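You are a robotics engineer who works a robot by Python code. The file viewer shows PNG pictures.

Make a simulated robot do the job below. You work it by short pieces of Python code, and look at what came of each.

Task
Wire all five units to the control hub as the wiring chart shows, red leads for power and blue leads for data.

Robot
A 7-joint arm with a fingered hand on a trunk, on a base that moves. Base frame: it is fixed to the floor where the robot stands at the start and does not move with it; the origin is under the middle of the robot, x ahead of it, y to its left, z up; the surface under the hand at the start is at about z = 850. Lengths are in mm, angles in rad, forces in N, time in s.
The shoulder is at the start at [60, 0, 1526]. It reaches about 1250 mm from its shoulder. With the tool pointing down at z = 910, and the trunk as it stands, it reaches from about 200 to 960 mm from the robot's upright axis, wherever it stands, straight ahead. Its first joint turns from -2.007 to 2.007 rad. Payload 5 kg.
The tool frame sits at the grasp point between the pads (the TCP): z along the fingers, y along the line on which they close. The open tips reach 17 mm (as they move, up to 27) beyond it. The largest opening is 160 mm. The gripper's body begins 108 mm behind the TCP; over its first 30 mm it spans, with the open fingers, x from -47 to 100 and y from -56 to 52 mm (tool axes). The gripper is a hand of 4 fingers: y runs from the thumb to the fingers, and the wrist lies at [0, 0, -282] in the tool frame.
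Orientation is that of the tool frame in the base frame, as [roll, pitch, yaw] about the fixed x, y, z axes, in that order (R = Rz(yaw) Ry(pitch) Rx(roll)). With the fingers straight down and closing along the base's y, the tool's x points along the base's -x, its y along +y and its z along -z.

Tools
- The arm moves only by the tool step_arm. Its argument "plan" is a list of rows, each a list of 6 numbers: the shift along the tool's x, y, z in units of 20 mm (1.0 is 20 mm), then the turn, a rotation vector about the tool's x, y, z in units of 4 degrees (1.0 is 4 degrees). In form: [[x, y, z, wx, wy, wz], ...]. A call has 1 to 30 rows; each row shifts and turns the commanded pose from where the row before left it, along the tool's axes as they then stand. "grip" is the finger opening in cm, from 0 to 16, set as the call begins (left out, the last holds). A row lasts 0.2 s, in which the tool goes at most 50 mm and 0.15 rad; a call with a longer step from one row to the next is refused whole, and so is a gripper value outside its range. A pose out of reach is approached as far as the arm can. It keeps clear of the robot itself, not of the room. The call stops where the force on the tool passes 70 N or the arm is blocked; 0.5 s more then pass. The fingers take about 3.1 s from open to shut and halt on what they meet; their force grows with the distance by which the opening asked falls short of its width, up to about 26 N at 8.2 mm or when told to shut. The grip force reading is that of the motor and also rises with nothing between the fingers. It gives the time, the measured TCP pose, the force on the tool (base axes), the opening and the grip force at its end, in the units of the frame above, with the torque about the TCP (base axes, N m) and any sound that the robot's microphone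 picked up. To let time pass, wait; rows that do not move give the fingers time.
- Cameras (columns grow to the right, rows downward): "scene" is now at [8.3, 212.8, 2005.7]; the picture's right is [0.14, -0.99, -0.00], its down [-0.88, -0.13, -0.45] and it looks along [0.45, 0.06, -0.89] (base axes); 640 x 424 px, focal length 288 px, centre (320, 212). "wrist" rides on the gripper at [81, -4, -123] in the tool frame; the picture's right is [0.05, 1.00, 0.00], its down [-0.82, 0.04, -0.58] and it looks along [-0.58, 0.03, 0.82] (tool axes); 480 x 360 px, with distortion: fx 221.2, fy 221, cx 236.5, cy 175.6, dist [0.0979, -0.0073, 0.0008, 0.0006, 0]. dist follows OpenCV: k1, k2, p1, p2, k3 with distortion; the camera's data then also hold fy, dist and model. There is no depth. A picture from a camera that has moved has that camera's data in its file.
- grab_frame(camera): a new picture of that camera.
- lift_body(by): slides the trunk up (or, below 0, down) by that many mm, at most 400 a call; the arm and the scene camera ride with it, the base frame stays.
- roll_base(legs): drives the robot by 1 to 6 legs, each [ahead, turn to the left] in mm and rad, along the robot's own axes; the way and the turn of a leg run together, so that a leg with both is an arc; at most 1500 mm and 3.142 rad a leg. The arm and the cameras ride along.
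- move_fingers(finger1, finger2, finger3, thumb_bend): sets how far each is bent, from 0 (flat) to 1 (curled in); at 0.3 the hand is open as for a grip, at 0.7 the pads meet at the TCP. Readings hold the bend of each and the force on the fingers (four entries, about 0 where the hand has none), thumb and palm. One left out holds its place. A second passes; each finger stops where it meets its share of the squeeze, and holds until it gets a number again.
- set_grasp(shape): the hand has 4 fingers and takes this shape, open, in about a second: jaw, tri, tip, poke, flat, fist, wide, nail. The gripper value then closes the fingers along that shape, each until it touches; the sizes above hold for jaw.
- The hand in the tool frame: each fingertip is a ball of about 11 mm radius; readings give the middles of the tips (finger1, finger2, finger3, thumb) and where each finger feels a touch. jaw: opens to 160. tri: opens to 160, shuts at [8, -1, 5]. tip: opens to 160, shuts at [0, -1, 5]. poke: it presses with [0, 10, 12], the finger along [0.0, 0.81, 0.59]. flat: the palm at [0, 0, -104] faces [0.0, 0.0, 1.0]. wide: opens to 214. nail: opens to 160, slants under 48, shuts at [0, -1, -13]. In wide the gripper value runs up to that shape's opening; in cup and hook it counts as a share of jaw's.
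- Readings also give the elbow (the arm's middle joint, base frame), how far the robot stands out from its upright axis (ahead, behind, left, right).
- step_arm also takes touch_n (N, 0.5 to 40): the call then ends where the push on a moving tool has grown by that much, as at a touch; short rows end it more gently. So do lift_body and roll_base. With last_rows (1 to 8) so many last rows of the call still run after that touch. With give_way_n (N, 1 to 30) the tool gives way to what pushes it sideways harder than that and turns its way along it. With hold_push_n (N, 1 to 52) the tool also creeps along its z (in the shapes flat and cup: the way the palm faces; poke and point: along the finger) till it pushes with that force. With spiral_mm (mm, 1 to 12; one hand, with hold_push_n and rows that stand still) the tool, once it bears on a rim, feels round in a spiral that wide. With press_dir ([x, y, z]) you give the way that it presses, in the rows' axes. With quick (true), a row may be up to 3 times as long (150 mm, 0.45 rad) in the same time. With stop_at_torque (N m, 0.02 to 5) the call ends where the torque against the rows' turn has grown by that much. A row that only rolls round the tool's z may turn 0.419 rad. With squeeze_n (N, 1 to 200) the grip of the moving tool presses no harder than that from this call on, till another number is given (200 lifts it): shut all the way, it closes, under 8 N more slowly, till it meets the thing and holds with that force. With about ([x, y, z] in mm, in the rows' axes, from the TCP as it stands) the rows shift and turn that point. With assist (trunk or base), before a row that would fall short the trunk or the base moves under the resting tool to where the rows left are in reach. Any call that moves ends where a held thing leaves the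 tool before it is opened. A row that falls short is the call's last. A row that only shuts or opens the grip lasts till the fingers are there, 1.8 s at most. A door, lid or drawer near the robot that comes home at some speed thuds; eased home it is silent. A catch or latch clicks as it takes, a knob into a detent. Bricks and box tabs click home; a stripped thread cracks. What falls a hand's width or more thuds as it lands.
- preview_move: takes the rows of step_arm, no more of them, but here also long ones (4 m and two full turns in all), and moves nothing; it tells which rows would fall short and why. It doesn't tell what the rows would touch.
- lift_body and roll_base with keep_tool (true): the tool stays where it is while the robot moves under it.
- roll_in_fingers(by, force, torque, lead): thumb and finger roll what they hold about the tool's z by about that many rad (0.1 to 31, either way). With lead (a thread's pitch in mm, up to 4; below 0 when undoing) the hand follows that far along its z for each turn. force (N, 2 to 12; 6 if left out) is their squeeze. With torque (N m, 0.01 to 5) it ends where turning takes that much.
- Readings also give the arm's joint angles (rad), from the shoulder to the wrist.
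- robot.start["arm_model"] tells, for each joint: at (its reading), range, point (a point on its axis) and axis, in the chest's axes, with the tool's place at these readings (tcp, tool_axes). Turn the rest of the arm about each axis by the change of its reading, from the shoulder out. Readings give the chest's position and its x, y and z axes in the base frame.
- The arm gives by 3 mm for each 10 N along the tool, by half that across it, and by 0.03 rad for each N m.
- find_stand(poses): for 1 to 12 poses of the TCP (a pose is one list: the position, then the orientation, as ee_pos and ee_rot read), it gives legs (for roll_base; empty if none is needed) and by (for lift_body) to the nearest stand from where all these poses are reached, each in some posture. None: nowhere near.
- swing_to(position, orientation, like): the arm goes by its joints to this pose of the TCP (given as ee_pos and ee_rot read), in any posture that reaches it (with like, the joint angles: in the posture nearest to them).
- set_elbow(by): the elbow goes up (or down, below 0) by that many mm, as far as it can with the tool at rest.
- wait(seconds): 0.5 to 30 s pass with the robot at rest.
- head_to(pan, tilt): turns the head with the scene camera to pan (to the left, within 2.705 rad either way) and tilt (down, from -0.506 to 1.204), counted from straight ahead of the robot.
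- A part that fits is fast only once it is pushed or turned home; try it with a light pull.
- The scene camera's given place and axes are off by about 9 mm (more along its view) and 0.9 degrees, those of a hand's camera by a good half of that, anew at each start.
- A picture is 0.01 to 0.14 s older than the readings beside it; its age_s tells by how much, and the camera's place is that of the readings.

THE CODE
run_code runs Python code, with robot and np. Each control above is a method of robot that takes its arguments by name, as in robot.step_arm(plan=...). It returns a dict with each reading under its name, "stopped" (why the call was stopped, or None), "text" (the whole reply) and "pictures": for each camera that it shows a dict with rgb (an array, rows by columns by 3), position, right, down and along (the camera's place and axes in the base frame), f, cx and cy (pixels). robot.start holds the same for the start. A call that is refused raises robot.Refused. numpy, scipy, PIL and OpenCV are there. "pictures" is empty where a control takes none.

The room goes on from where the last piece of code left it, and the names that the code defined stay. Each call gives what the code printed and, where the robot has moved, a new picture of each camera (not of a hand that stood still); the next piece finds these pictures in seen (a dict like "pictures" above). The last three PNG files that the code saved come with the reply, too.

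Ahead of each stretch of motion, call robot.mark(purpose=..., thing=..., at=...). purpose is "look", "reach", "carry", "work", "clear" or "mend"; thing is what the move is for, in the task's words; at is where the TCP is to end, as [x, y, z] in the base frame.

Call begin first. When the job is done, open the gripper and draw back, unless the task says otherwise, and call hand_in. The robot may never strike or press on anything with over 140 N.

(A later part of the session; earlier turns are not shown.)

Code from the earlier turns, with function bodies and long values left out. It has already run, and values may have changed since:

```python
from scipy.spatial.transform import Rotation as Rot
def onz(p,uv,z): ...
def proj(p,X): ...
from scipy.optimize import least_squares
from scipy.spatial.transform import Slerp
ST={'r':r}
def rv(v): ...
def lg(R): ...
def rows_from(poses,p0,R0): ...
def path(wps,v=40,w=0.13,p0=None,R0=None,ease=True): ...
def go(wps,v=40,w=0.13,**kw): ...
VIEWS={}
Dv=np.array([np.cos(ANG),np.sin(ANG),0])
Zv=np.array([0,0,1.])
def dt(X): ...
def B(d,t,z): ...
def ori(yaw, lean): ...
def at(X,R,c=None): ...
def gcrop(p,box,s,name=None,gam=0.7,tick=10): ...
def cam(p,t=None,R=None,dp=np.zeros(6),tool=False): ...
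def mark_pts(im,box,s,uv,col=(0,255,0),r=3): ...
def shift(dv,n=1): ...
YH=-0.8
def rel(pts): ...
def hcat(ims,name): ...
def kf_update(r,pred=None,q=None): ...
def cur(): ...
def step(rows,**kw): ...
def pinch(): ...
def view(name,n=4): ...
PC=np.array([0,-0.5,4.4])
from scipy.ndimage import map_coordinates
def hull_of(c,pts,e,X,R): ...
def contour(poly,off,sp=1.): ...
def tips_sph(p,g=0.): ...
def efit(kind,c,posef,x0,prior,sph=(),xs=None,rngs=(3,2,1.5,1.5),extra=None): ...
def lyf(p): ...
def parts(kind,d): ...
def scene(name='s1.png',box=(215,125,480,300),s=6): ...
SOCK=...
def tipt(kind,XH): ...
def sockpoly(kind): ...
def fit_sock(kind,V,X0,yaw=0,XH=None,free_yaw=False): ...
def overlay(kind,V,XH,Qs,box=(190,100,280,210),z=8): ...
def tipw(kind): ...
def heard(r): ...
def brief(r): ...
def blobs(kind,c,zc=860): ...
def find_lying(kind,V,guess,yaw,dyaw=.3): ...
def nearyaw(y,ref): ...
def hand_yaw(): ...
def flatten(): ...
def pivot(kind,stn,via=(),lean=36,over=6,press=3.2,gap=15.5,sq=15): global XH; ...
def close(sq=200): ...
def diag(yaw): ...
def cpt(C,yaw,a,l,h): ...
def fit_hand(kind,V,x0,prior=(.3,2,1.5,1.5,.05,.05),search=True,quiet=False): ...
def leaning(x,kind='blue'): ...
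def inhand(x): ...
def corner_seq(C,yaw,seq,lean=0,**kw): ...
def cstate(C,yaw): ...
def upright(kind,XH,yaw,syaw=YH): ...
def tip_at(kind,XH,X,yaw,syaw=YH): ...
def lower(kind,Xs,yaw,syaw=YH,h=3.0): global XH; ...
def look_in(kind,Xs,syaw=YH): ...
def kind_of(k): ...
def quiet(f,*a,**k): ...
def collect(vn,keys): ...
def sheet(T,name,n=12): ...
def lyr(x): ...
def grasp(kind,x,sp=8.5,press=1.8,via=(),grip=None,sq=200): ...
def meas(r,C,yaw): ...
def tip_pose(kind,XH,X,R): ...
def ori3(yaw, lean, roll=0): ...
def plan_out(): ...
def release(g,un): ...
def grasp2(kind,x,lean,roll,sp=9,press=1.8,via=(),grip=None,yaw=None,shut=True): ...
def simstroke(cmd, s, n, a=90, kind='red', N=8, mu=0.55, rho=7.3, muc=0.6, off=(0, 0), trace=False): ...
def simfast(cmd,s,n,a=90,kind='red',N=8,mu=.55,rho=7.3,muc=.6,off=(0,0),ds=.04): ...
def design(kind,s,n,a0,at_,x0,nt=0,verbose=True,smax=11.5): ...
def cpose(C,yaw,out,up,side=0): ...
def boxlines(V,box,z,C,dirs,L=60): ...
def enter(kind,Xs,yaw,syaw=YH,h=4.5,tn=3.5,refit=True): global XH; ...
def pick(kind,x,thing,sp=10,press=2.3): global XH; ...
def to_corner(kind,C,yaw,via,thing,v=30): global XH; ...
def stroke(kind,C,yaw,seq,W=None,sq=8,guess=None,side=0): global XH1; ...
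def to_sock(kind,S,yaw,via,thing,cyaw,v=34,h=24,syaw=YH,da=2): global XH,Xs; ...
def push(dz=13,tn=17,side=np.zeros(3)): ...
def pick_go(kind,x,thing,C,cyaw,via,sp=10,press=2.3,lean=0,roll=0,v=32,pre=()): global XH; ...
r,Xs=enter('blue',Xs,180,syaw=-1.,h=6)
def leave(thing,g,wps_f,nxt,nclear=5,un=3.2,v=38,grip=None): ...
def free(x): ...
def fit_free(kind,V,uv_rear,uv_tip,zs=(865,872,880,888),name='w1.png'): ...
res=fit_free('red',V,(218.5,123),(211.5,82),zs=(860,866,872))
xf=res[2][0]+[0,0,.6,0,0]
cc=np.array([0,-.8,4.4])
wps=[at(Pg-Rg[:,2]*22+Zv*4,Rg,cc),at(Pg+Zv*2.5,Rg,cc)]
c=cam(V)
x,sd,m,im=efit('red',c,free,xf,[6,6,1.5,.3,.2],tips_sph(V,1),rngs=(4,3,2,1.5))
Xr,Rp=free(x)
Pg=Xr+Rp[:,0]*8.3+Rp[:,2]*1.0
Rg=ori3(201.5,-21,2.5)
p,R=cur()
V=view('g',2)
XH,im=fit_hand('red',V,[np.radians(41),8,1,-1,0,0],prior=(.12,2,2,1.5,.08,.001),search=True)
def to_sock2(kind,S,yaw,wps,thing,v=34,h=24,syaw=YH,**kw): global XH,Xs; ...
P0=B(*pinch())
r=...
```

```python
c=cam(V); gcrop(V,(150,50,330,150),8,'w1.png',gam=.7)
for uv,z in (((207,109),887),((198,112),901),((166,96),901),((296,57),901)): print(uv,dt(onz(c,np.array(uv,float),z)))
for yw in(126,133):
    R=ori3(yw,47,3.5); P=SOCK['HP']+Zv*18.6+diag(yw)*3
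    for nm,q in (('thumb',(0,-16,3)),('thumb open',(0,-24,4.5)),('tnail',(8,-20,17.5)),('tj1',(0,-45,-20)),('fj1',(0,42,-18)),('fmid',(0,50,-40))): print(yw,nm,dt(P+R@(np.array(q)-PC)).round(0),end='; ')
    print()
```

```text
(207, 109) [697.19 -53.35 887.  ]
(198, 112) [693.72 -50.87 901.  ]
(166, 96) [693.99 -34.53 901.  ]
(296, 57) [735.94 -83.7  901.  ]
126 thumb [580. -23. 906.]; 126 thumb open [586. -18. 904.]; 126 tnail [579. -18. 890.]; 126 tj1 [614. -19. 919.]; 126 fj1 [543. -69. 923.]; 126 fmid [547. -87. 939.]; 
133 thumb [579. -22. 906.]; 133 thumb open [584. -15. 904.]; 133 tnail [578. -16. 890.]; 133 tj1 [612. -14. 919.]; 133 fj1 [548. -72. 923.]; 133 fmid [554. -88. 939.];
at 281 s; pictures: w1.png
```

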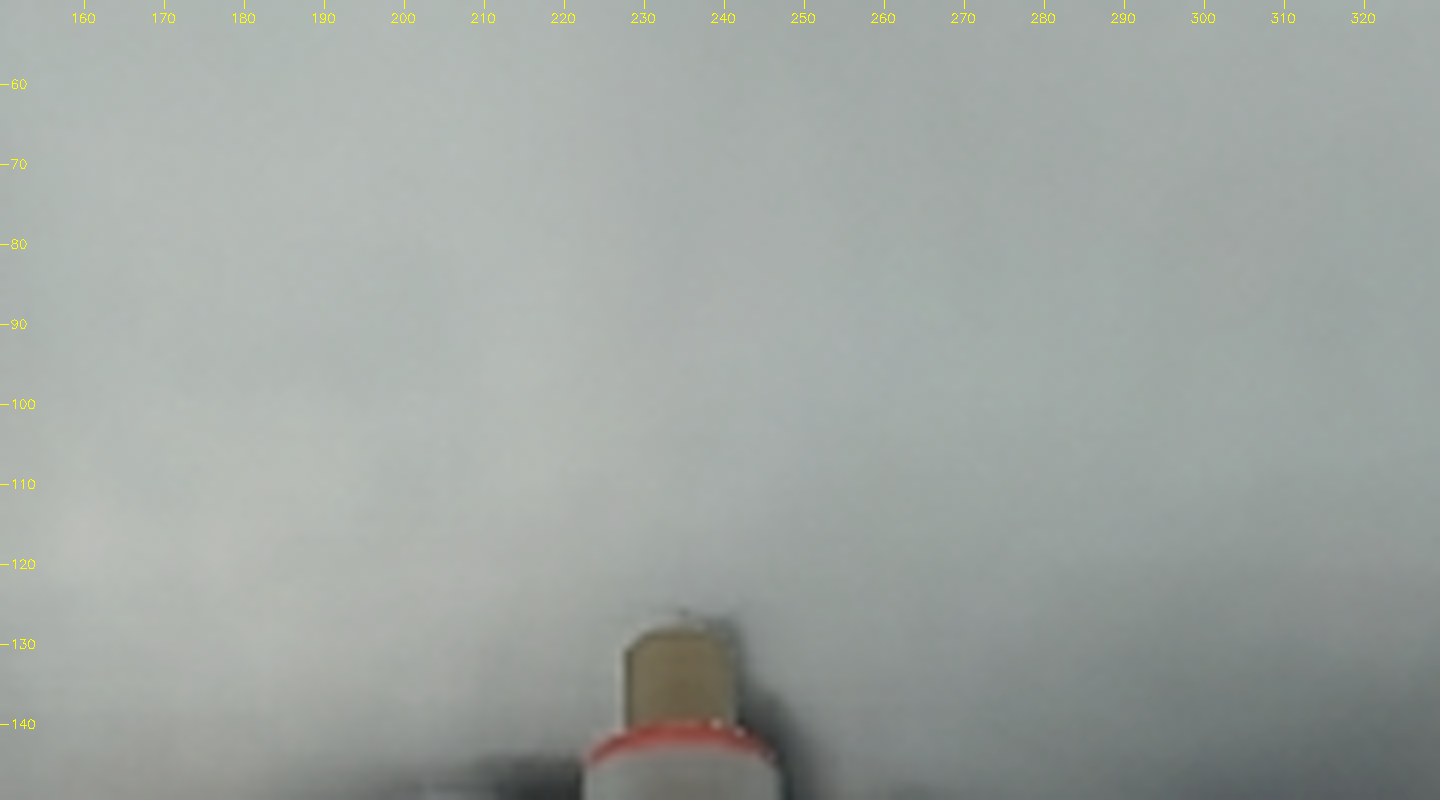

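```python
V=VIEWS['h']; c=cam(V); gcrop(V,(150,40,330,150),8,'w1.png',gam=.7)
for uv,z in (((207,109),887),((198,112),901),((166,96),901),((296,57),901)): print(uv,dt(onz(c,np.array(uv,float),z)))
```

```text
(207, 109) [572.32  -5.38 887.  ]
(198, 112) [589.43 -17.42 901.  ]
(166, 96) [613.67 -19.13 901.  ]
(296, 57) [586.33 -89.38 901.  ]
at 281 s; pictures: w1.png
```

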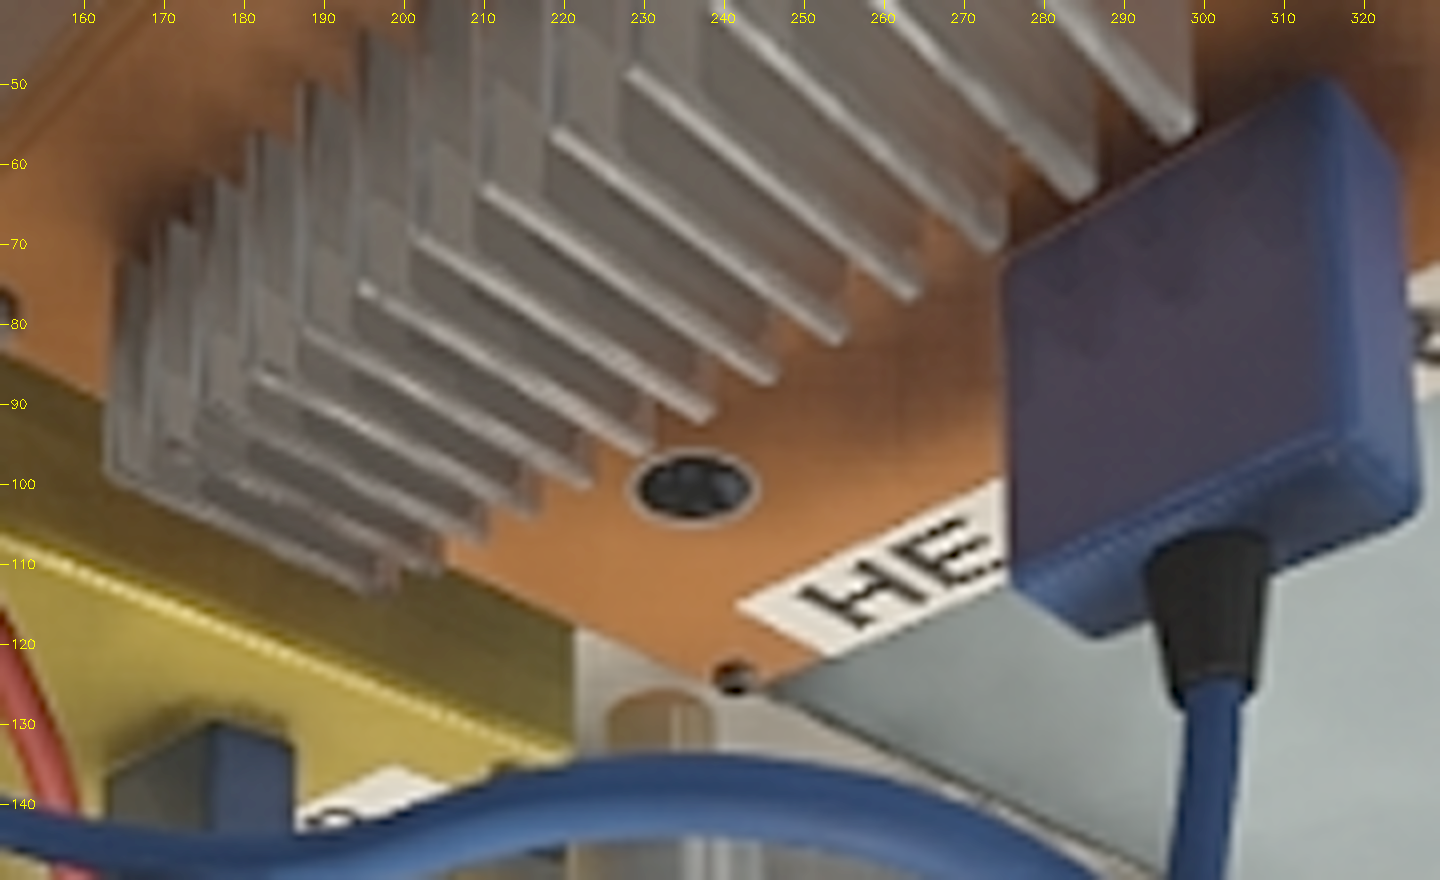

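```python
def tilt_pose(XH,X,yaw,lean):
    R=ori(yaw,lean); ax=R@tipt('red',XH)[1][:,0]; hd=diag(yaw); yv=ori(yaw,0)[:,1]
    R=rv(hd*np.arcsin(ax@yv)*np.sign(-(np.cross(hd,-Zv)@yv)))@R; ax=R@tipt('red',XH)[1][:,0]
    return R,ax
Xs=(Xs*.65+SOCK['HP']*.35); R3,ax=tilt_pose(XH,Xs,133,46.5); print(np.degrees(np.arccos(-ax[2])))
robot.mark(purpose='work',thing='red plug into the HEATER power socket',at=[float(v) for v in tip_pose('red',XH,Xs-Zv*10,R3)[0]])
r=go([tip_pose('red',XH,Xs-ax*6,R3)],v=12); brief(r)
V=view('in'); XH,im=fit_hand('red',V,XH,prior=(.06,.8,.8,1.,.05,.001),search=False); p,R=cur(); print('tip-socket',dt(p+R@tipt('red',XH)[0]-Xs))
X2,_,Q=fit_sock('blue',V,SOCK['HD'],0,None) if False else (None,None,contour(*hull_of(cam(V),sockpoly('red'),0,Xs,np.eye(3)),1.)[0])
hcat([overlay('red',V,XH,Q,(205,95,265,205),8),gcrop(V,(185,85,285,205),7)],'w1.png')
```

```text
8.02882377809517
stopped None | time_s 282.5 | force [-0.2, 0.7, -0.2] | opening 9.3 | finger forces [0.0, 24.7, 0.0, 0.1, 24.7, 0.1] | touch [None, [-0.4, 6.8, 5.2], None, [0.1, -8.8, 3.7]] | 
in hand a=51.7 s=8.9 n=1.6 y=-0.7 yaw=3.5 roll=-0.0 (sd a 0.9, res 0.27)
tip-socket [-0.12 -0.23  5.7 ]
at 283 s; pictures: scene, wrist, w1.png
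```

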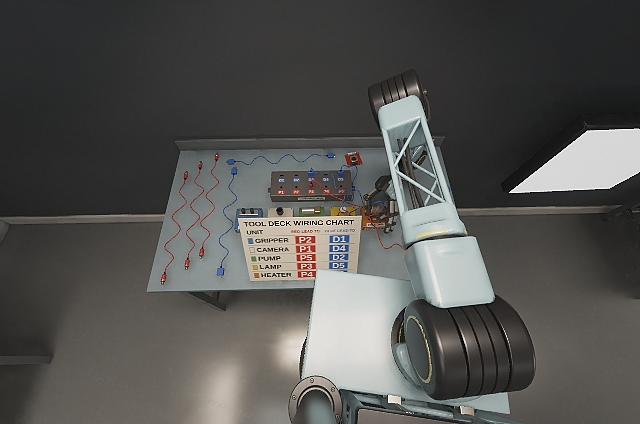

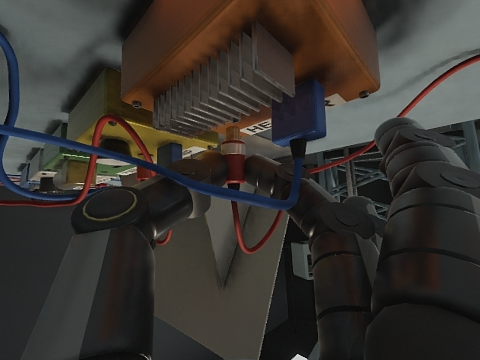

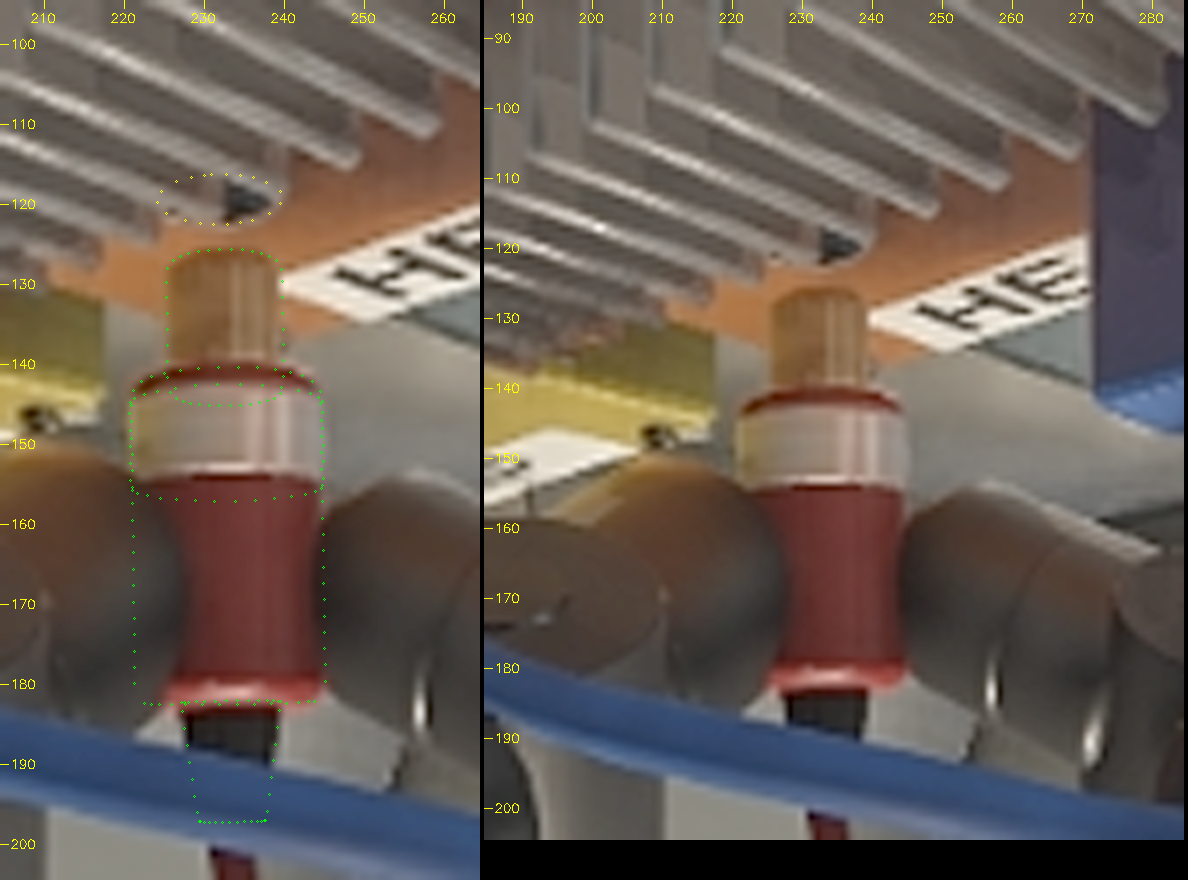

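```python
p,R=cur(); d0=Xs+Zv*2-(p+R@tipt('red',XH)[0])
r=step(rel([d0,d0-Zv*2.2,d0-Zv*4.4,d0-Zv*6.6]),touch_n=3.5); brief(r)
V=view('in'); XH2,im=fit_hand('red',V,XH,prior=(.06,.8,.8,1.,.05,.001),search=False); p,R=cur(); print('tip-socket',dt(p+R@tipt('red',XH2)[0]-Xs), dt(np.array(r['ee_pos'])-p))
def markf(V,box,z):
    im=gcrop(V,box,z); c=cam(V)
    mark_pts(im,box,z,contour(*hull_of(c,sockpoly('red'),0,Xs,np.eye(3)),1.)[0],col=(255,255,0),r=1)
    mark_pts(im,box,z,proj(c,np.array([B(586.33,-89.38,901),B(589.43,-17.42,901),B(613.67,-19.13,901)])),col=(0,255,255),r=3); return im
hcat([overlay('red',V,XH2,None,(205,95,265,205),8),markf(V,(150,85,310,185),6)],'w1.png')
```

```text
stopped stopped in row 4: the force on the tool changed by as much as was asked; the commanded pose now lies on the row's line, as far along as the tool got | time_s 286.6 | force [-0.7, -0.4, 0.7] | opening 9.4 | finger forces [0.0, 25.2, 0.1, 0.0, 25.0, 0.0] | touch [None, [0.3, 6.8, 5.1], None, [-0.2, -9.6, 3.5]] | 
in hand a=54.1 s=9.7 n=1.0 y=-0.7 yaw=3.8 roll=-0.0 (sd a 1.1, res 0.23)
tip-socket [ 2.39 -1.46 -0.84] [ 0.71 -0.24  0.06]
at 287 s; pictures: scene, wrist, w1.png
```

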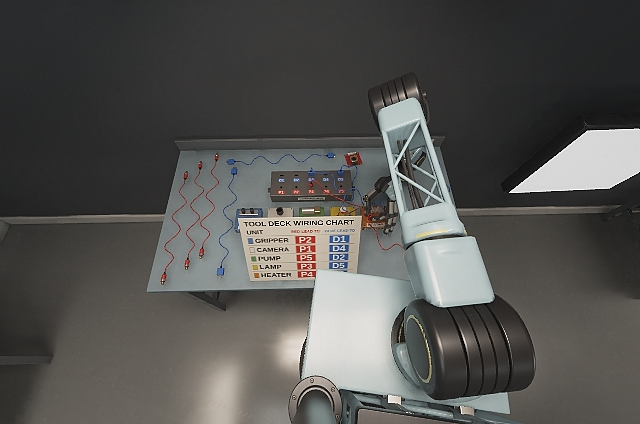

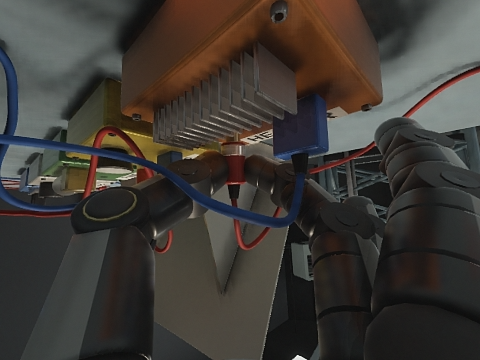

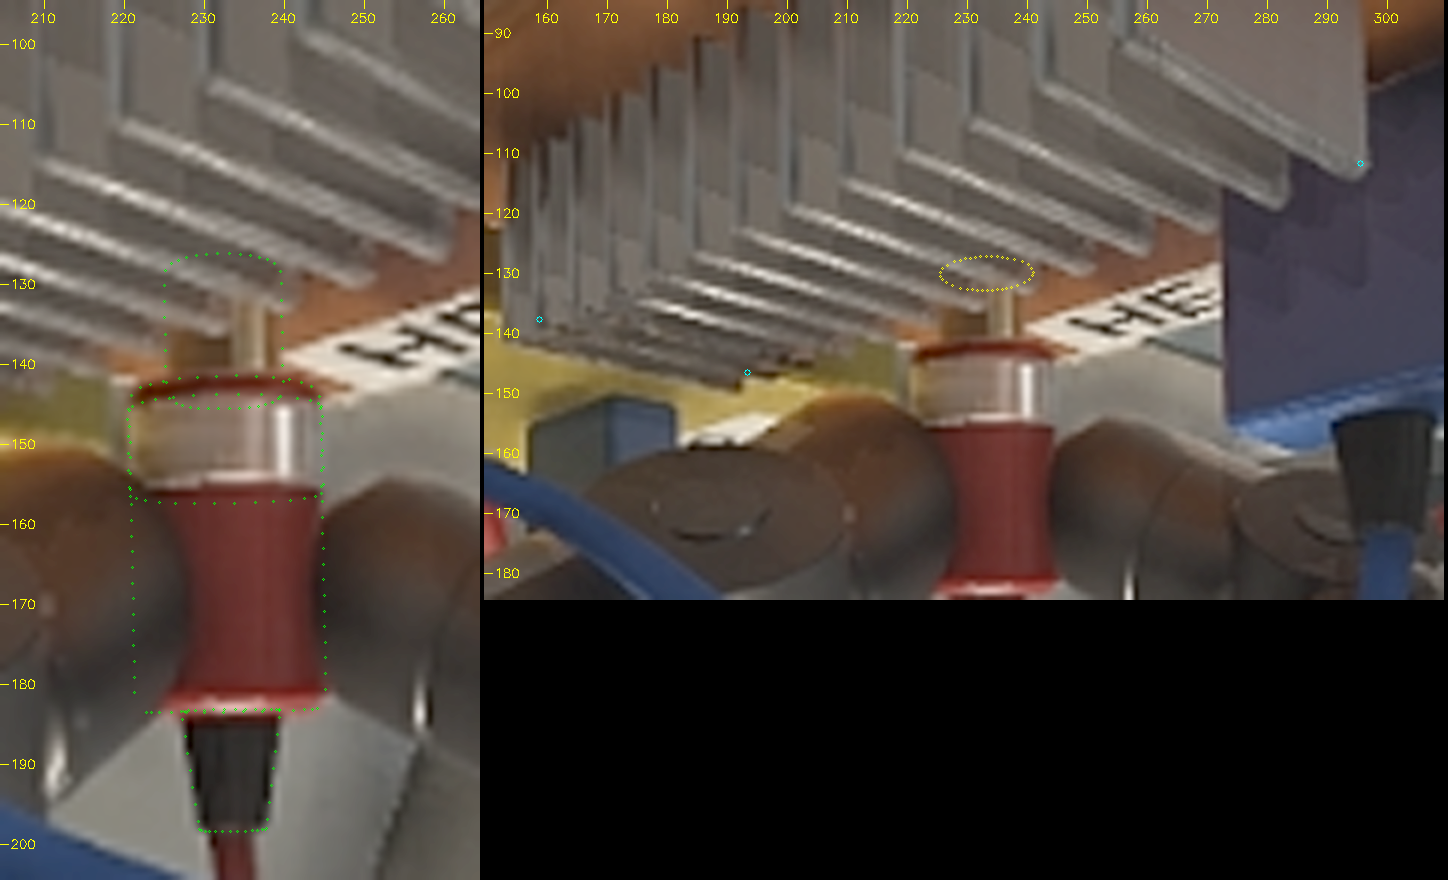

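```python
def reloc(Va,Vb,pts,rad=7,show_=True):
    ca=cam(Va); Ya=ca['rgb'].astype(float).mean(2); Yb=Vb['rgb'].astype(float).mean(2); cb=cam(Vb); obs=[]
    for X in pts:
        uv=proj(cb,X); g=np.mgrid[-rad:rad+1,-rad:rad+1].reshape(2,-1).T[:,::-1]+uv
        W=np.array([onz(cb,q,X[2]) for q in g]); T=map_coordinates(Ya,proj(ca,W).T[::-1],order=1); T=(T-T.mean())/T.std(); best=(-9,)
        for du in np.arange(-7,7.1,.25):
            for dv in np.arange(-7,7.1,.25):
                I=map_coordinates(Yb,(g+[du,dv]).T[::-1],order=1); s_=((I-I.mean())/(I.std()+1e-6)*T).mean()
                if s_>best[0]: best=(s_,du,dv)
        print(dt(X).round(0),uv.round(0),np.round(best,2))
        if best[0]>.7: obs.append((X,uv+best[1:]))
    f=lambda d: np.r_[np.concatenate([proj(cam(Vb,dp=d),X)-u for X,u in obs])/.3,d[:3]/3,d[3:]/.004]
    s_=least_squares(f,np.zeros(6),loss='soft_l1'); return s_.x
Vh=VIEWS['h']; ch=cam(Vh)
pts=[onz(ch,np.array(q,float),887) for q in((148,78),(361,72),(256,113),(332,79),(241,124))]
dp=reloc(Vh,V,pts,rad=6); p,R=cur(); print(dt(dp[:3]),dp[3:]); Xh=SOCK['HP']+B(-.63,-.31,0)
for X_ in(XH,XH2): print('tip-socket',dt(p+dp[:3]+rv(dp[3:])@R@tipt('red',X_)[0]-Xh))
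```

```text
[620.  -8. 887.] [139. 117.] [ 0.74 -3.   -1.25]
[ 531. -102.  887.] [366. 108.] [ 0.93 -0.25  0.5 ]
[540. -28. 887.] [255. 138.] [ 0.83 -0.75 -0.5 ]
[538. -88. 887.] [335. 114.] [ 0.94 -0.75 -0.75]
[534.  -6. 887.] [239. 146.] [ 0.52  0.25 -1.25]
[-1.77  0.18 -0.08] [ 0. -0.  0.]
tip-socket [-0.5   0.1  -1.84]
tip-socket [ 0.89 -1.06 -0.92]
at 287 s; pictures: none, as the robot has not moved
```

```python
hd=diag(133)
r=step(rel([hd*1-Zv*1.2,hd*2-Zv*2.8,hd*2.8-Zv*4.4,hd*3.2-Zv*6])+[[0]*6]); brief(r); W=ST['want']
V=view('in'); XH2,im=fit_hand('red',V,XH2-[.08,0,0,0,0,0],prior=(.06,.8,.8,1.,.05,.001),search=False)
dp=reloc(Vh,V,pts[:4],rad=6); p,R=cur(); print(dt(dp[:3]))
print('tip-socket',dt(p+dp[:3]+rv(dp[3:])@R@tipt('red',XH2)[0]-Xh))
hcat([overlay('red',V,XH2,None,(205,95,265,205),8),markf(V,(150,85,310,185),6)],'w1.png')
```

```text
stopped None | time_s 290.2 | force [-4.9, 2.3, 18.6] | opening 9.4 | finger forces [0.0, 27.2, 0.0, 0.0, 25.5, 0.0] | touch [None, [-0.3, 7.1, 5.4], None, [0.0, -8.8, 2.8]] | 
in hand a=48.6 s=10.1 n=-0.4 y=-0.8 yaw=3.7 roll=-0.0 (sd a 1.3, res 0.30)
[620.  -8. 887.] [140. 124.] [ 0.79 -2.   -5.25]
[ 531. -102.  887.] [363. 116.] [ 0.93  0.   -3.5 ]
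[540. -28. 887.] [254. 143.] [ 0.82 -0.75 -3.75]
[538. -88. 887.] [333. 121.] [ 0.91 -0.25 -5.  ]
[-1.41  0.48  2.52]
tip-socket [ 1.45 -1.43 -1.43]
at 290 s; pictures: scene, wrist, w1.png
```

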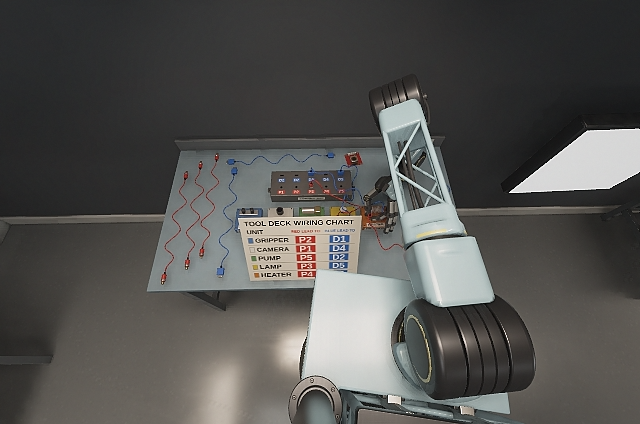

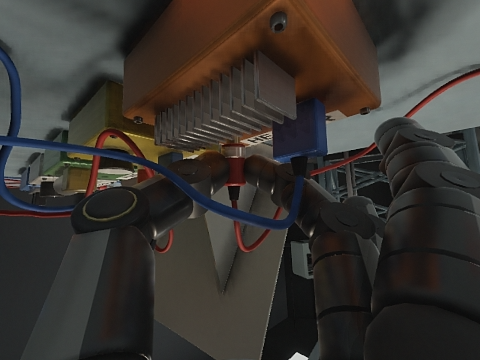

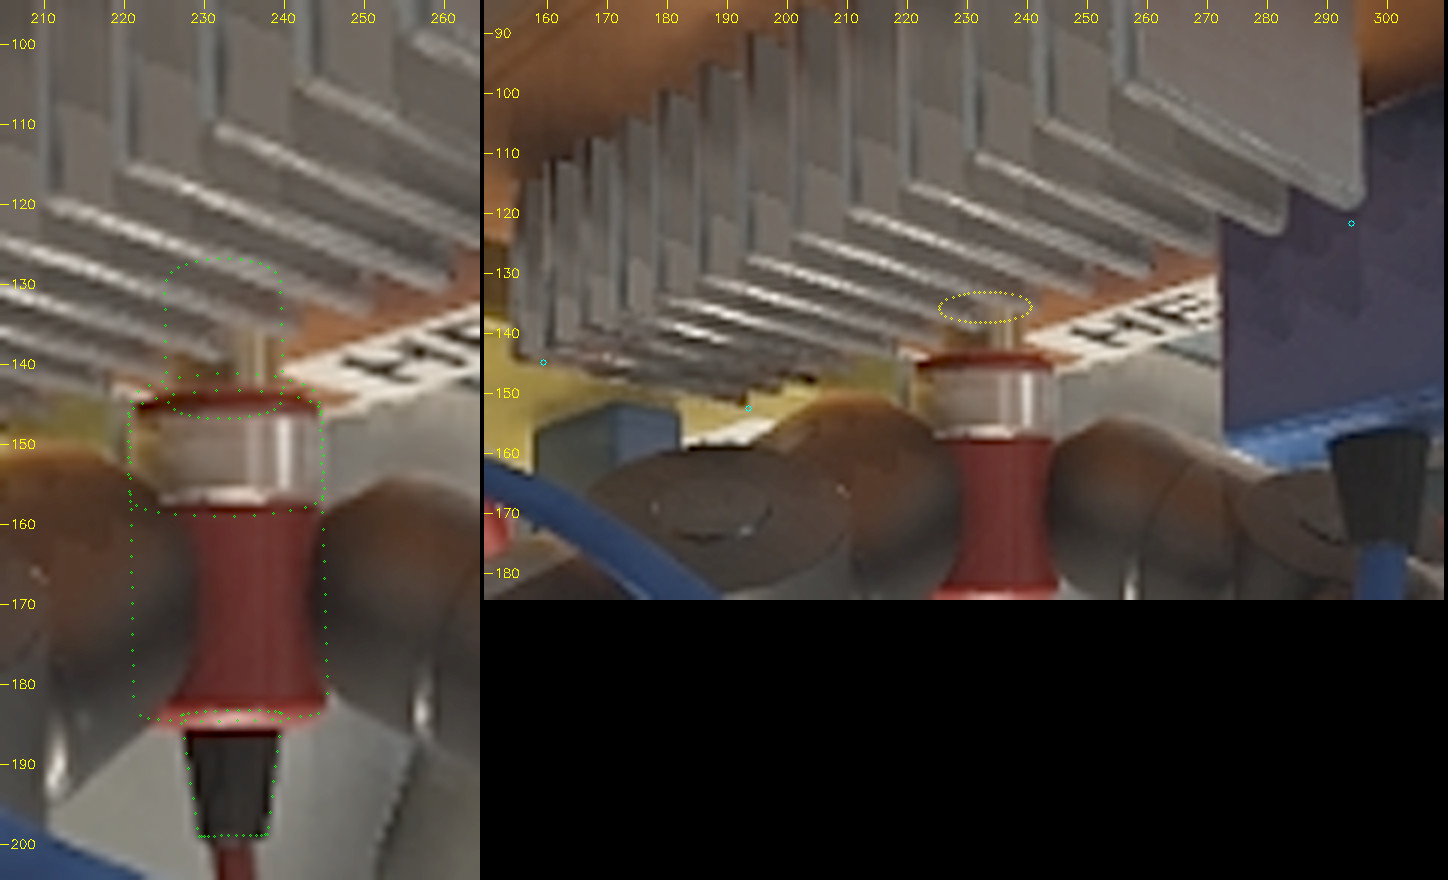

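```python
robot.mark(purpose='mend',thing='red plug into the HEATER power socket',at=[float(v) for v in cur()[0]+Zv*3])
XH=XH2.copy(); XH[1]=11; XH[2]=1.5; XH[0]=np.radians(50)
R3,ax=tilt_pose(XH,Xs,136,39)
r=step(rows_from([(W[0]+Zv*6-hd*2,W[1]),tip_pose('red',XH,Xh+Zv*5-hd*1,R3)],*W)); kf_update(r); brief(r)
V=view('in',6); XH,im=fit_hand('red',V,XH,prior=(.08,1.5,1.5,1.,.05,.001),search=True); X2,_,Q=fit_sock('red',V,Xh,0,XH); p,R=cur(); print('tip-socket',dt(p+R@tipt('red',XH)[0]-X2),r['fingertips'])
hcat([overlay('red',V,XH,Q,(210,105,260,205),10),gcrop(V,(210,105,260,205),10)],'w1.png')
```

```text
stopped None | time_s 291.1 | force [-0.5, -0.5, -1.0] | opening 9.3 | finger forces [0.0, 25.8, 0.0, 0.0, 25.7, 0.0] | touch [None, [-0.4, 7.5, 4.6], None, [0.0, -9.2, 3.1]] | 
in hand a=59.6 s=9.9 n=1.4 y=-0.8 yaw=3.7 roll=-0.0 (sd a 0.7, res 0.19)
socket [566.88 -31.7  886.99] off map [ 2.57 -2.07] yaw -0.0 grow -0.14 n 40 score 4.7
tip-socket [ 0.87 -1.24  4.97] [[29.4, 95.8, 4.9], [-0.2, 14.0, 6.1], [-30.1, 95.0, 5.2], [-0.2, -14.9, 2.5]]
at 291 s; pictures: scene, wrist, w1.png
```

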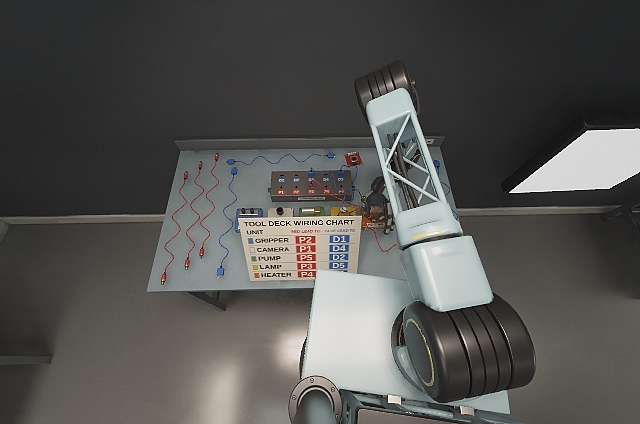

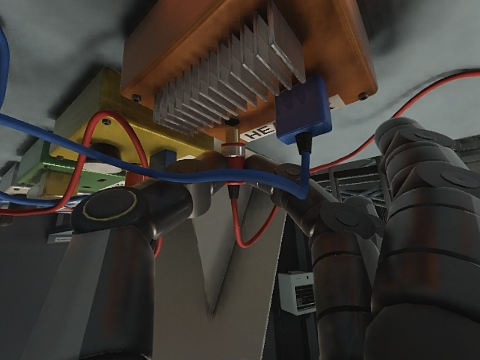

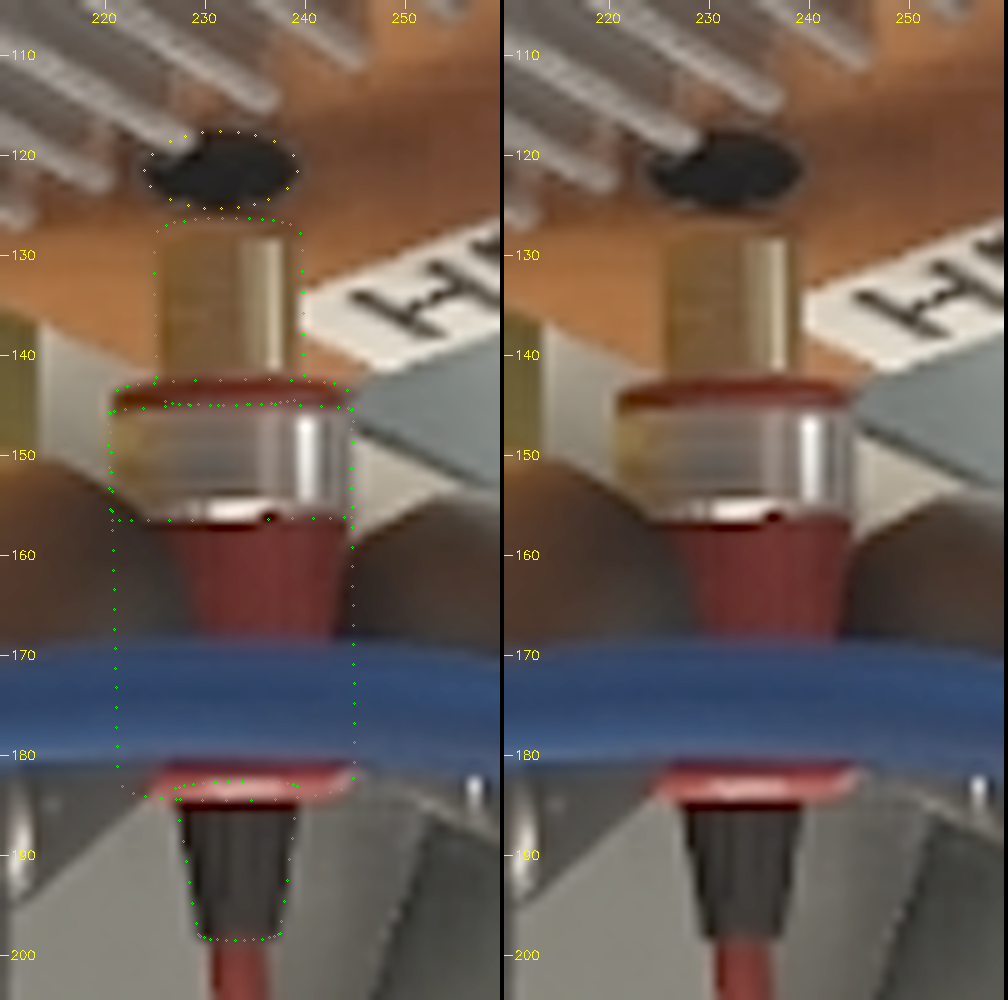

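```python
V=view('in',2); XH,im=fit_hand('red',V,XH,prior=(.05,.7,.7,1.,.05,.001),search=False)
hd=diag(135); yv=ori(135,0)[:,1]; Xt=SOCK['HP']+B(-.3,-.2,0)+hd*.6; Xt=Xt+yv*((X2-Xt)@yv)
R3,ax=tilt_pose(XH,Xt,135,49); print('tilt',np.degrees(np.arccos(-ax[2])))
p,R=cur(); r=step(rows_from([tip_pose('red',XH,Xt+Zv*5+hd*2,R@rv(lg(R.T@R3)/2)),tip_pose('red',XH,Xt+Zv*3.5+hd*1.5,R3)],p,R))
r=step(shift(-Zv*7,4),touch_n=2.5); p,R=cur(); print('touch',dt(p+R@tipt('red',XH)[0]-Xt),r['stopped'] is not None,r['force'])
r=step(rel([-hd*.8-Zv*1.0,-hd*2-Zv*1.6,-hd*3.2-Zv*2.4])+[[0]*6]); W=ST['want']; print('dragged',dt(np.array(r['ee_pos'])+R@tipt('red',XH)[0]-Xt),'F hd %.1f y %.1f z %.1f'%(np.array(r['force'])@hd,np.array(r['force'])@yv,r['force'][2]))
V=view('in',2); XH2,im=fit_hand('red',V,XH,prior=(.08,.8,.8,1.,.05,.001),search=False)
hcat([overlay('red',V,XH2,None,(205,95,265,205),8),markf(V,(150,85,310,185),6)],'w1.png')
```

```text
in hand a=59.9 s=9.9 n=1.3 y=-0.8 yaw=3.8 roll=-0.0 (sd a 0.7, res 0.19)
tilt 10.916611722046683
touch [-0.14 -0.58 -1.57] True [1.1, 1.0, 0.2]
dragged [-0.59  0.52 -0.89] F hd 3.3 y -1.0 z 3.6
in hand a=61.4 s=10.0 n=1.2 y=-0.8 yaw=4.1 roll=-0.0 (sd a 1.1, res 0.19)
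at 295 s; pictures: scene, wrist, w1.png
```

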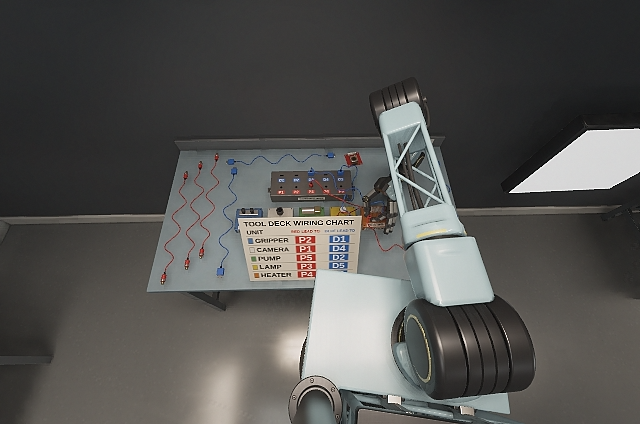

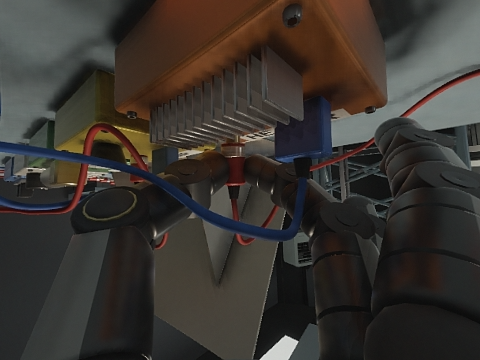

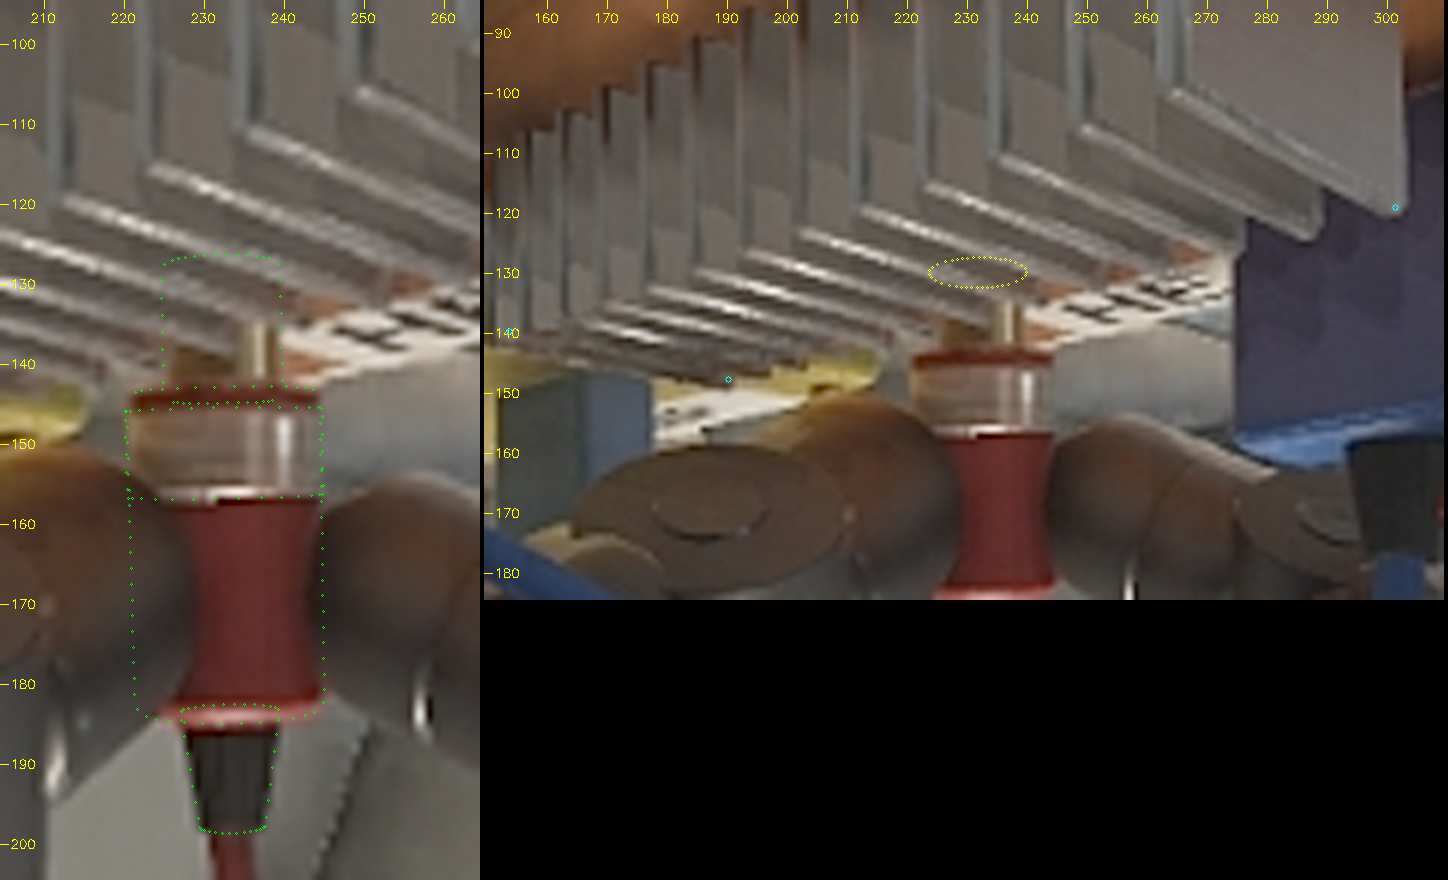

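```python
r=step(rel([hd*1.2-Zv*1.2,hd*3.2-Zv*2.2,hd*5.5-Zv*3.0,hd*7.5-Zv*4,hd*8.6-Zv*5])+[[0]*6],touch_n=10); brief(r); W=ST['want']; F=np.array(r['force']); print('F hd %.1f y %.1f z %.1f'%(F@hd,F@yv,F[2]))
V=view('in',2); XH2,im=fit_hand('red',V,XH2-[.15,0,0,0,0,0],prior=(.08,.8,.8,1.,.05,.001),search=False); print(dt(np.array(r['ee_pos'])+cur()[1]@tipt('red',XH2)[0]-Xt))
hcat([overlay('red',V,XH2,None,(205,95,265,205),8),markf(V,(150,85,310,185),6)],'w1.png')
```

```text
stopped None | time_s 295.9 | force [-4.4, 2.4, 6.2] | opening 9.3 | finger forces [0.0, 25.9, 0.0, 0.0, 25.2, 0.1] | touch [None, [-0.5, 7.1, 5.0], None, [0.5, -9.3, 2.1]] | 
F hd -5.0 y 0.6 z 6.2
in hand a=49.2 s=9.9 n=1.0 y=-0.8 yaw=3.6 roll=-0.0 (sd a 1.2, res 0.27)
[-1.05  0.97 -6.16]
at 296 s; pictures: scene, wrist, w1.png
```

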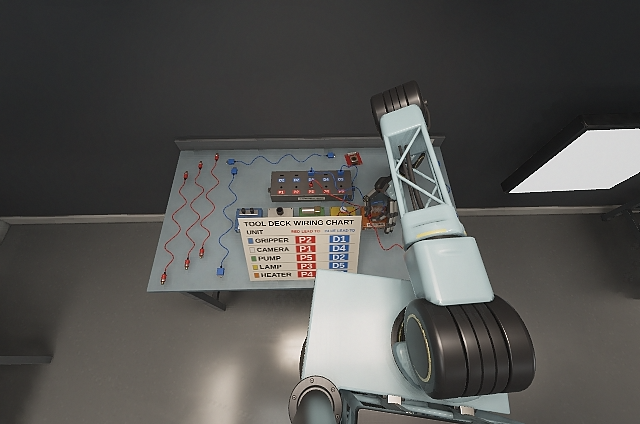

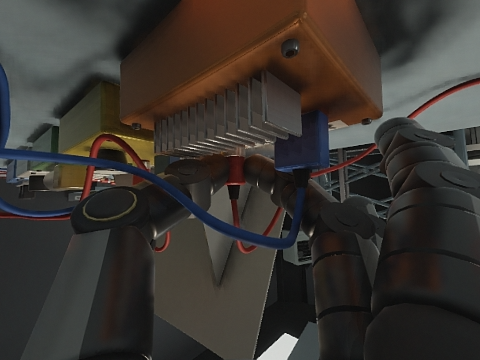

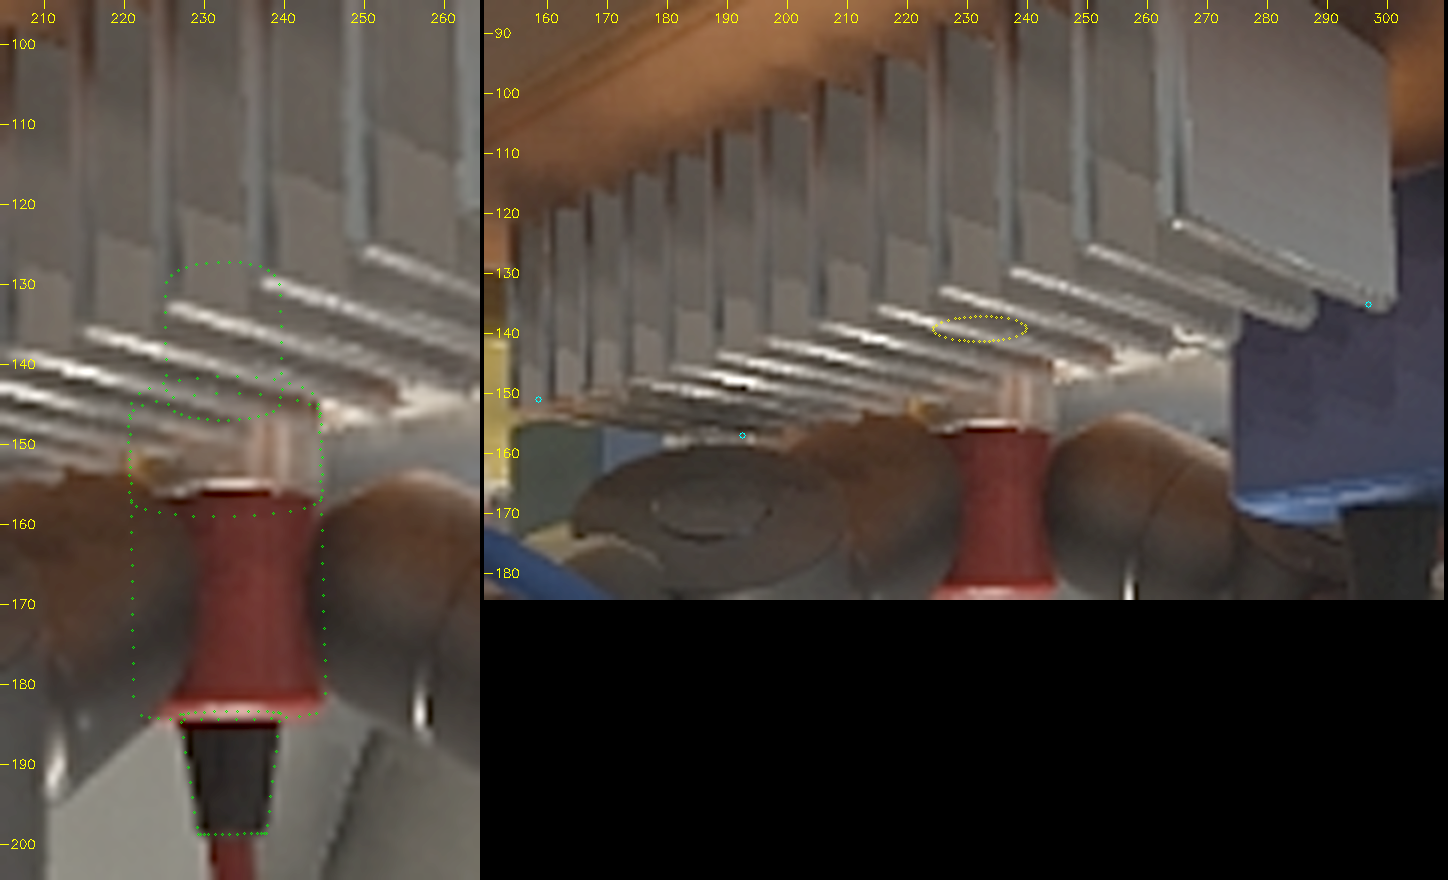

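```python
robot.mark(purpose='work',thing='red plug into the HEATER power socket',at=[float(v) for v in W[0]-Zv*7])
Pw=W[0]+W[1]@PC; R4=ori3(143,27,3.0); sl=Slerp([0,1],Rot.from_matrix([W[1],R4]))
r=step(rows_from([at(Pw+hd*.3,sl(k).as_matrix()) for k in(.25,.5,.75,1)],*W)); brief(r); F=np.array(r['force']); print('F hd %.1f y %.1f z %.1f'%(F@hd,F@yv,F[2]))
if abs(F[2])<12 and abs(F@hd)<10: r=push(8,tn=12,side=-hd*.6)
```

```text
stopped None | time_s 297.2 | force [-5.0, 4.1, 4.2] | opening 9.1 | finger forces [0.1, 24.3, 0.1, 0.1, 24.1, 0.1] | touch [None, [0.0, 6.5, 5.3], None, [0.2, -8.7, 3.1]] | 
F hd -6.5 y -0.4 z 4.2
stopped None | time_s 298.5 | force [-3.1, 2.2, 13.2] | opening 9.6 | finger forces [0.0, 26.0, 0.0, 0.1, 26.5, 0.1] | touch [None, [0.2, 7.5, 4.8], None, [-0.3, -8.8, 3.1]] | 
['heard: snap']
at 299 s; pictures: scene, wrist, w1.png
```

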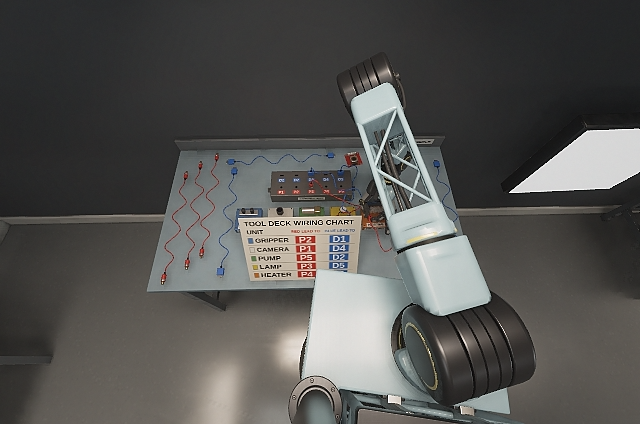

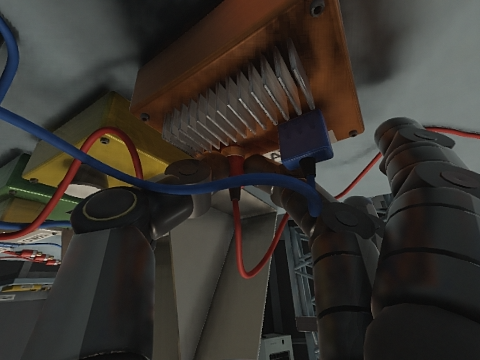

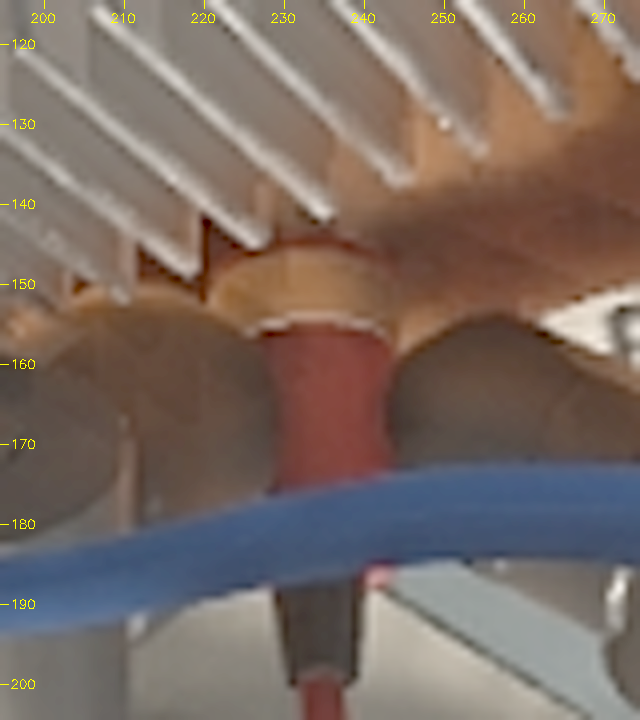

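```python
def leave(thing,g,wps_f,nxt,nclear=5,un=3.2,v=38,grip=None,back=26,up=16):
    P0=B(*pinch()); p,R=cur(); first=at(P0+Zv*(un+up)-R[:,2]*back,R)
    robot.mark(purpose='clear',thing=thing,at=[float(x) for x in first[0]])
    if g is not None:
        F=np.array(ST['r']['force']); r=step(shift(Zv*un+np.r_[F[:2]*.2,0],1)); r=step([[0]*6],grip=g)
        if r['opening']<g*10-4: r=step([[0]*6]*2)
        brief(r)
        if r['opening']<g*10-4 or max(r['finger forces'])>7: print('still touching'); return None
    wps=[first]+wps_f; rows,poses=path(wps,v=v)
    r=step(rows[:nclear])
    if r['stopped'] or max(r['finger forces'])>2.5: brief(r); return None
    robot.mark(purpose='reach',thing=nxt,at=[float(x) for x in wps[-1][0]]); rows=rows[nclear:]; kw={} if grip is None else {'grip':grip}
    while rows:
        r=step(rows[:30],**kw); rows=rows[30:]; kw={}
        if r['stopped']: break
    brief(r); print(r['joint angles'],r['elbow'],pinch()); return r
wps=[at(B(575,-45,1030),ori(132,20)),at(B(490,-220,1030),ori(72,6)),at(B(375,-340,975),ori(18,0)),at(B(345,-356,920),ori(4,0))]
print(robot.preview_move(plan=path(wps)[0][:30])['text'][:80])
r=leave('red plug in the HEATER power socket',2.1,wps,'red lead from the HEATER: second plug',grip=2.5,back=12,up=30,un=3.8)
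if r:
    V=view('n'); s=scene(); print(blobs('red',cam(V)))
```

```text
every row is in reach
fingertips at the last pose, as now bent (base frame): [[3
stopped None | time_s 300.7 | force [-0.4, 0.3, 0.5] | mean force [-0.43, -0.06, 0.97] | opening 21.5 | finger forces [0.0, 0.1, 0.0, 0.1, 0.6, 0.0] | touch [None, None, None, [12.4, -25.8, -4.2]] | 
stopped None | time_s 306.0 | force [-0.4, 0.2, 0.4] | opening 26.0 | finger forces [0.0, 0.0, 0.1, 0.1, 0.0, 0.0] | 
[0.195, 1.33, -0.506, 2.11, -1.098, -0.559, -1.101] [542.7, -117.7, 1610.9] [ 344.55 -357.28  919.11]
[]
at 306 s; pictures: scene, wrist, s1.png
```

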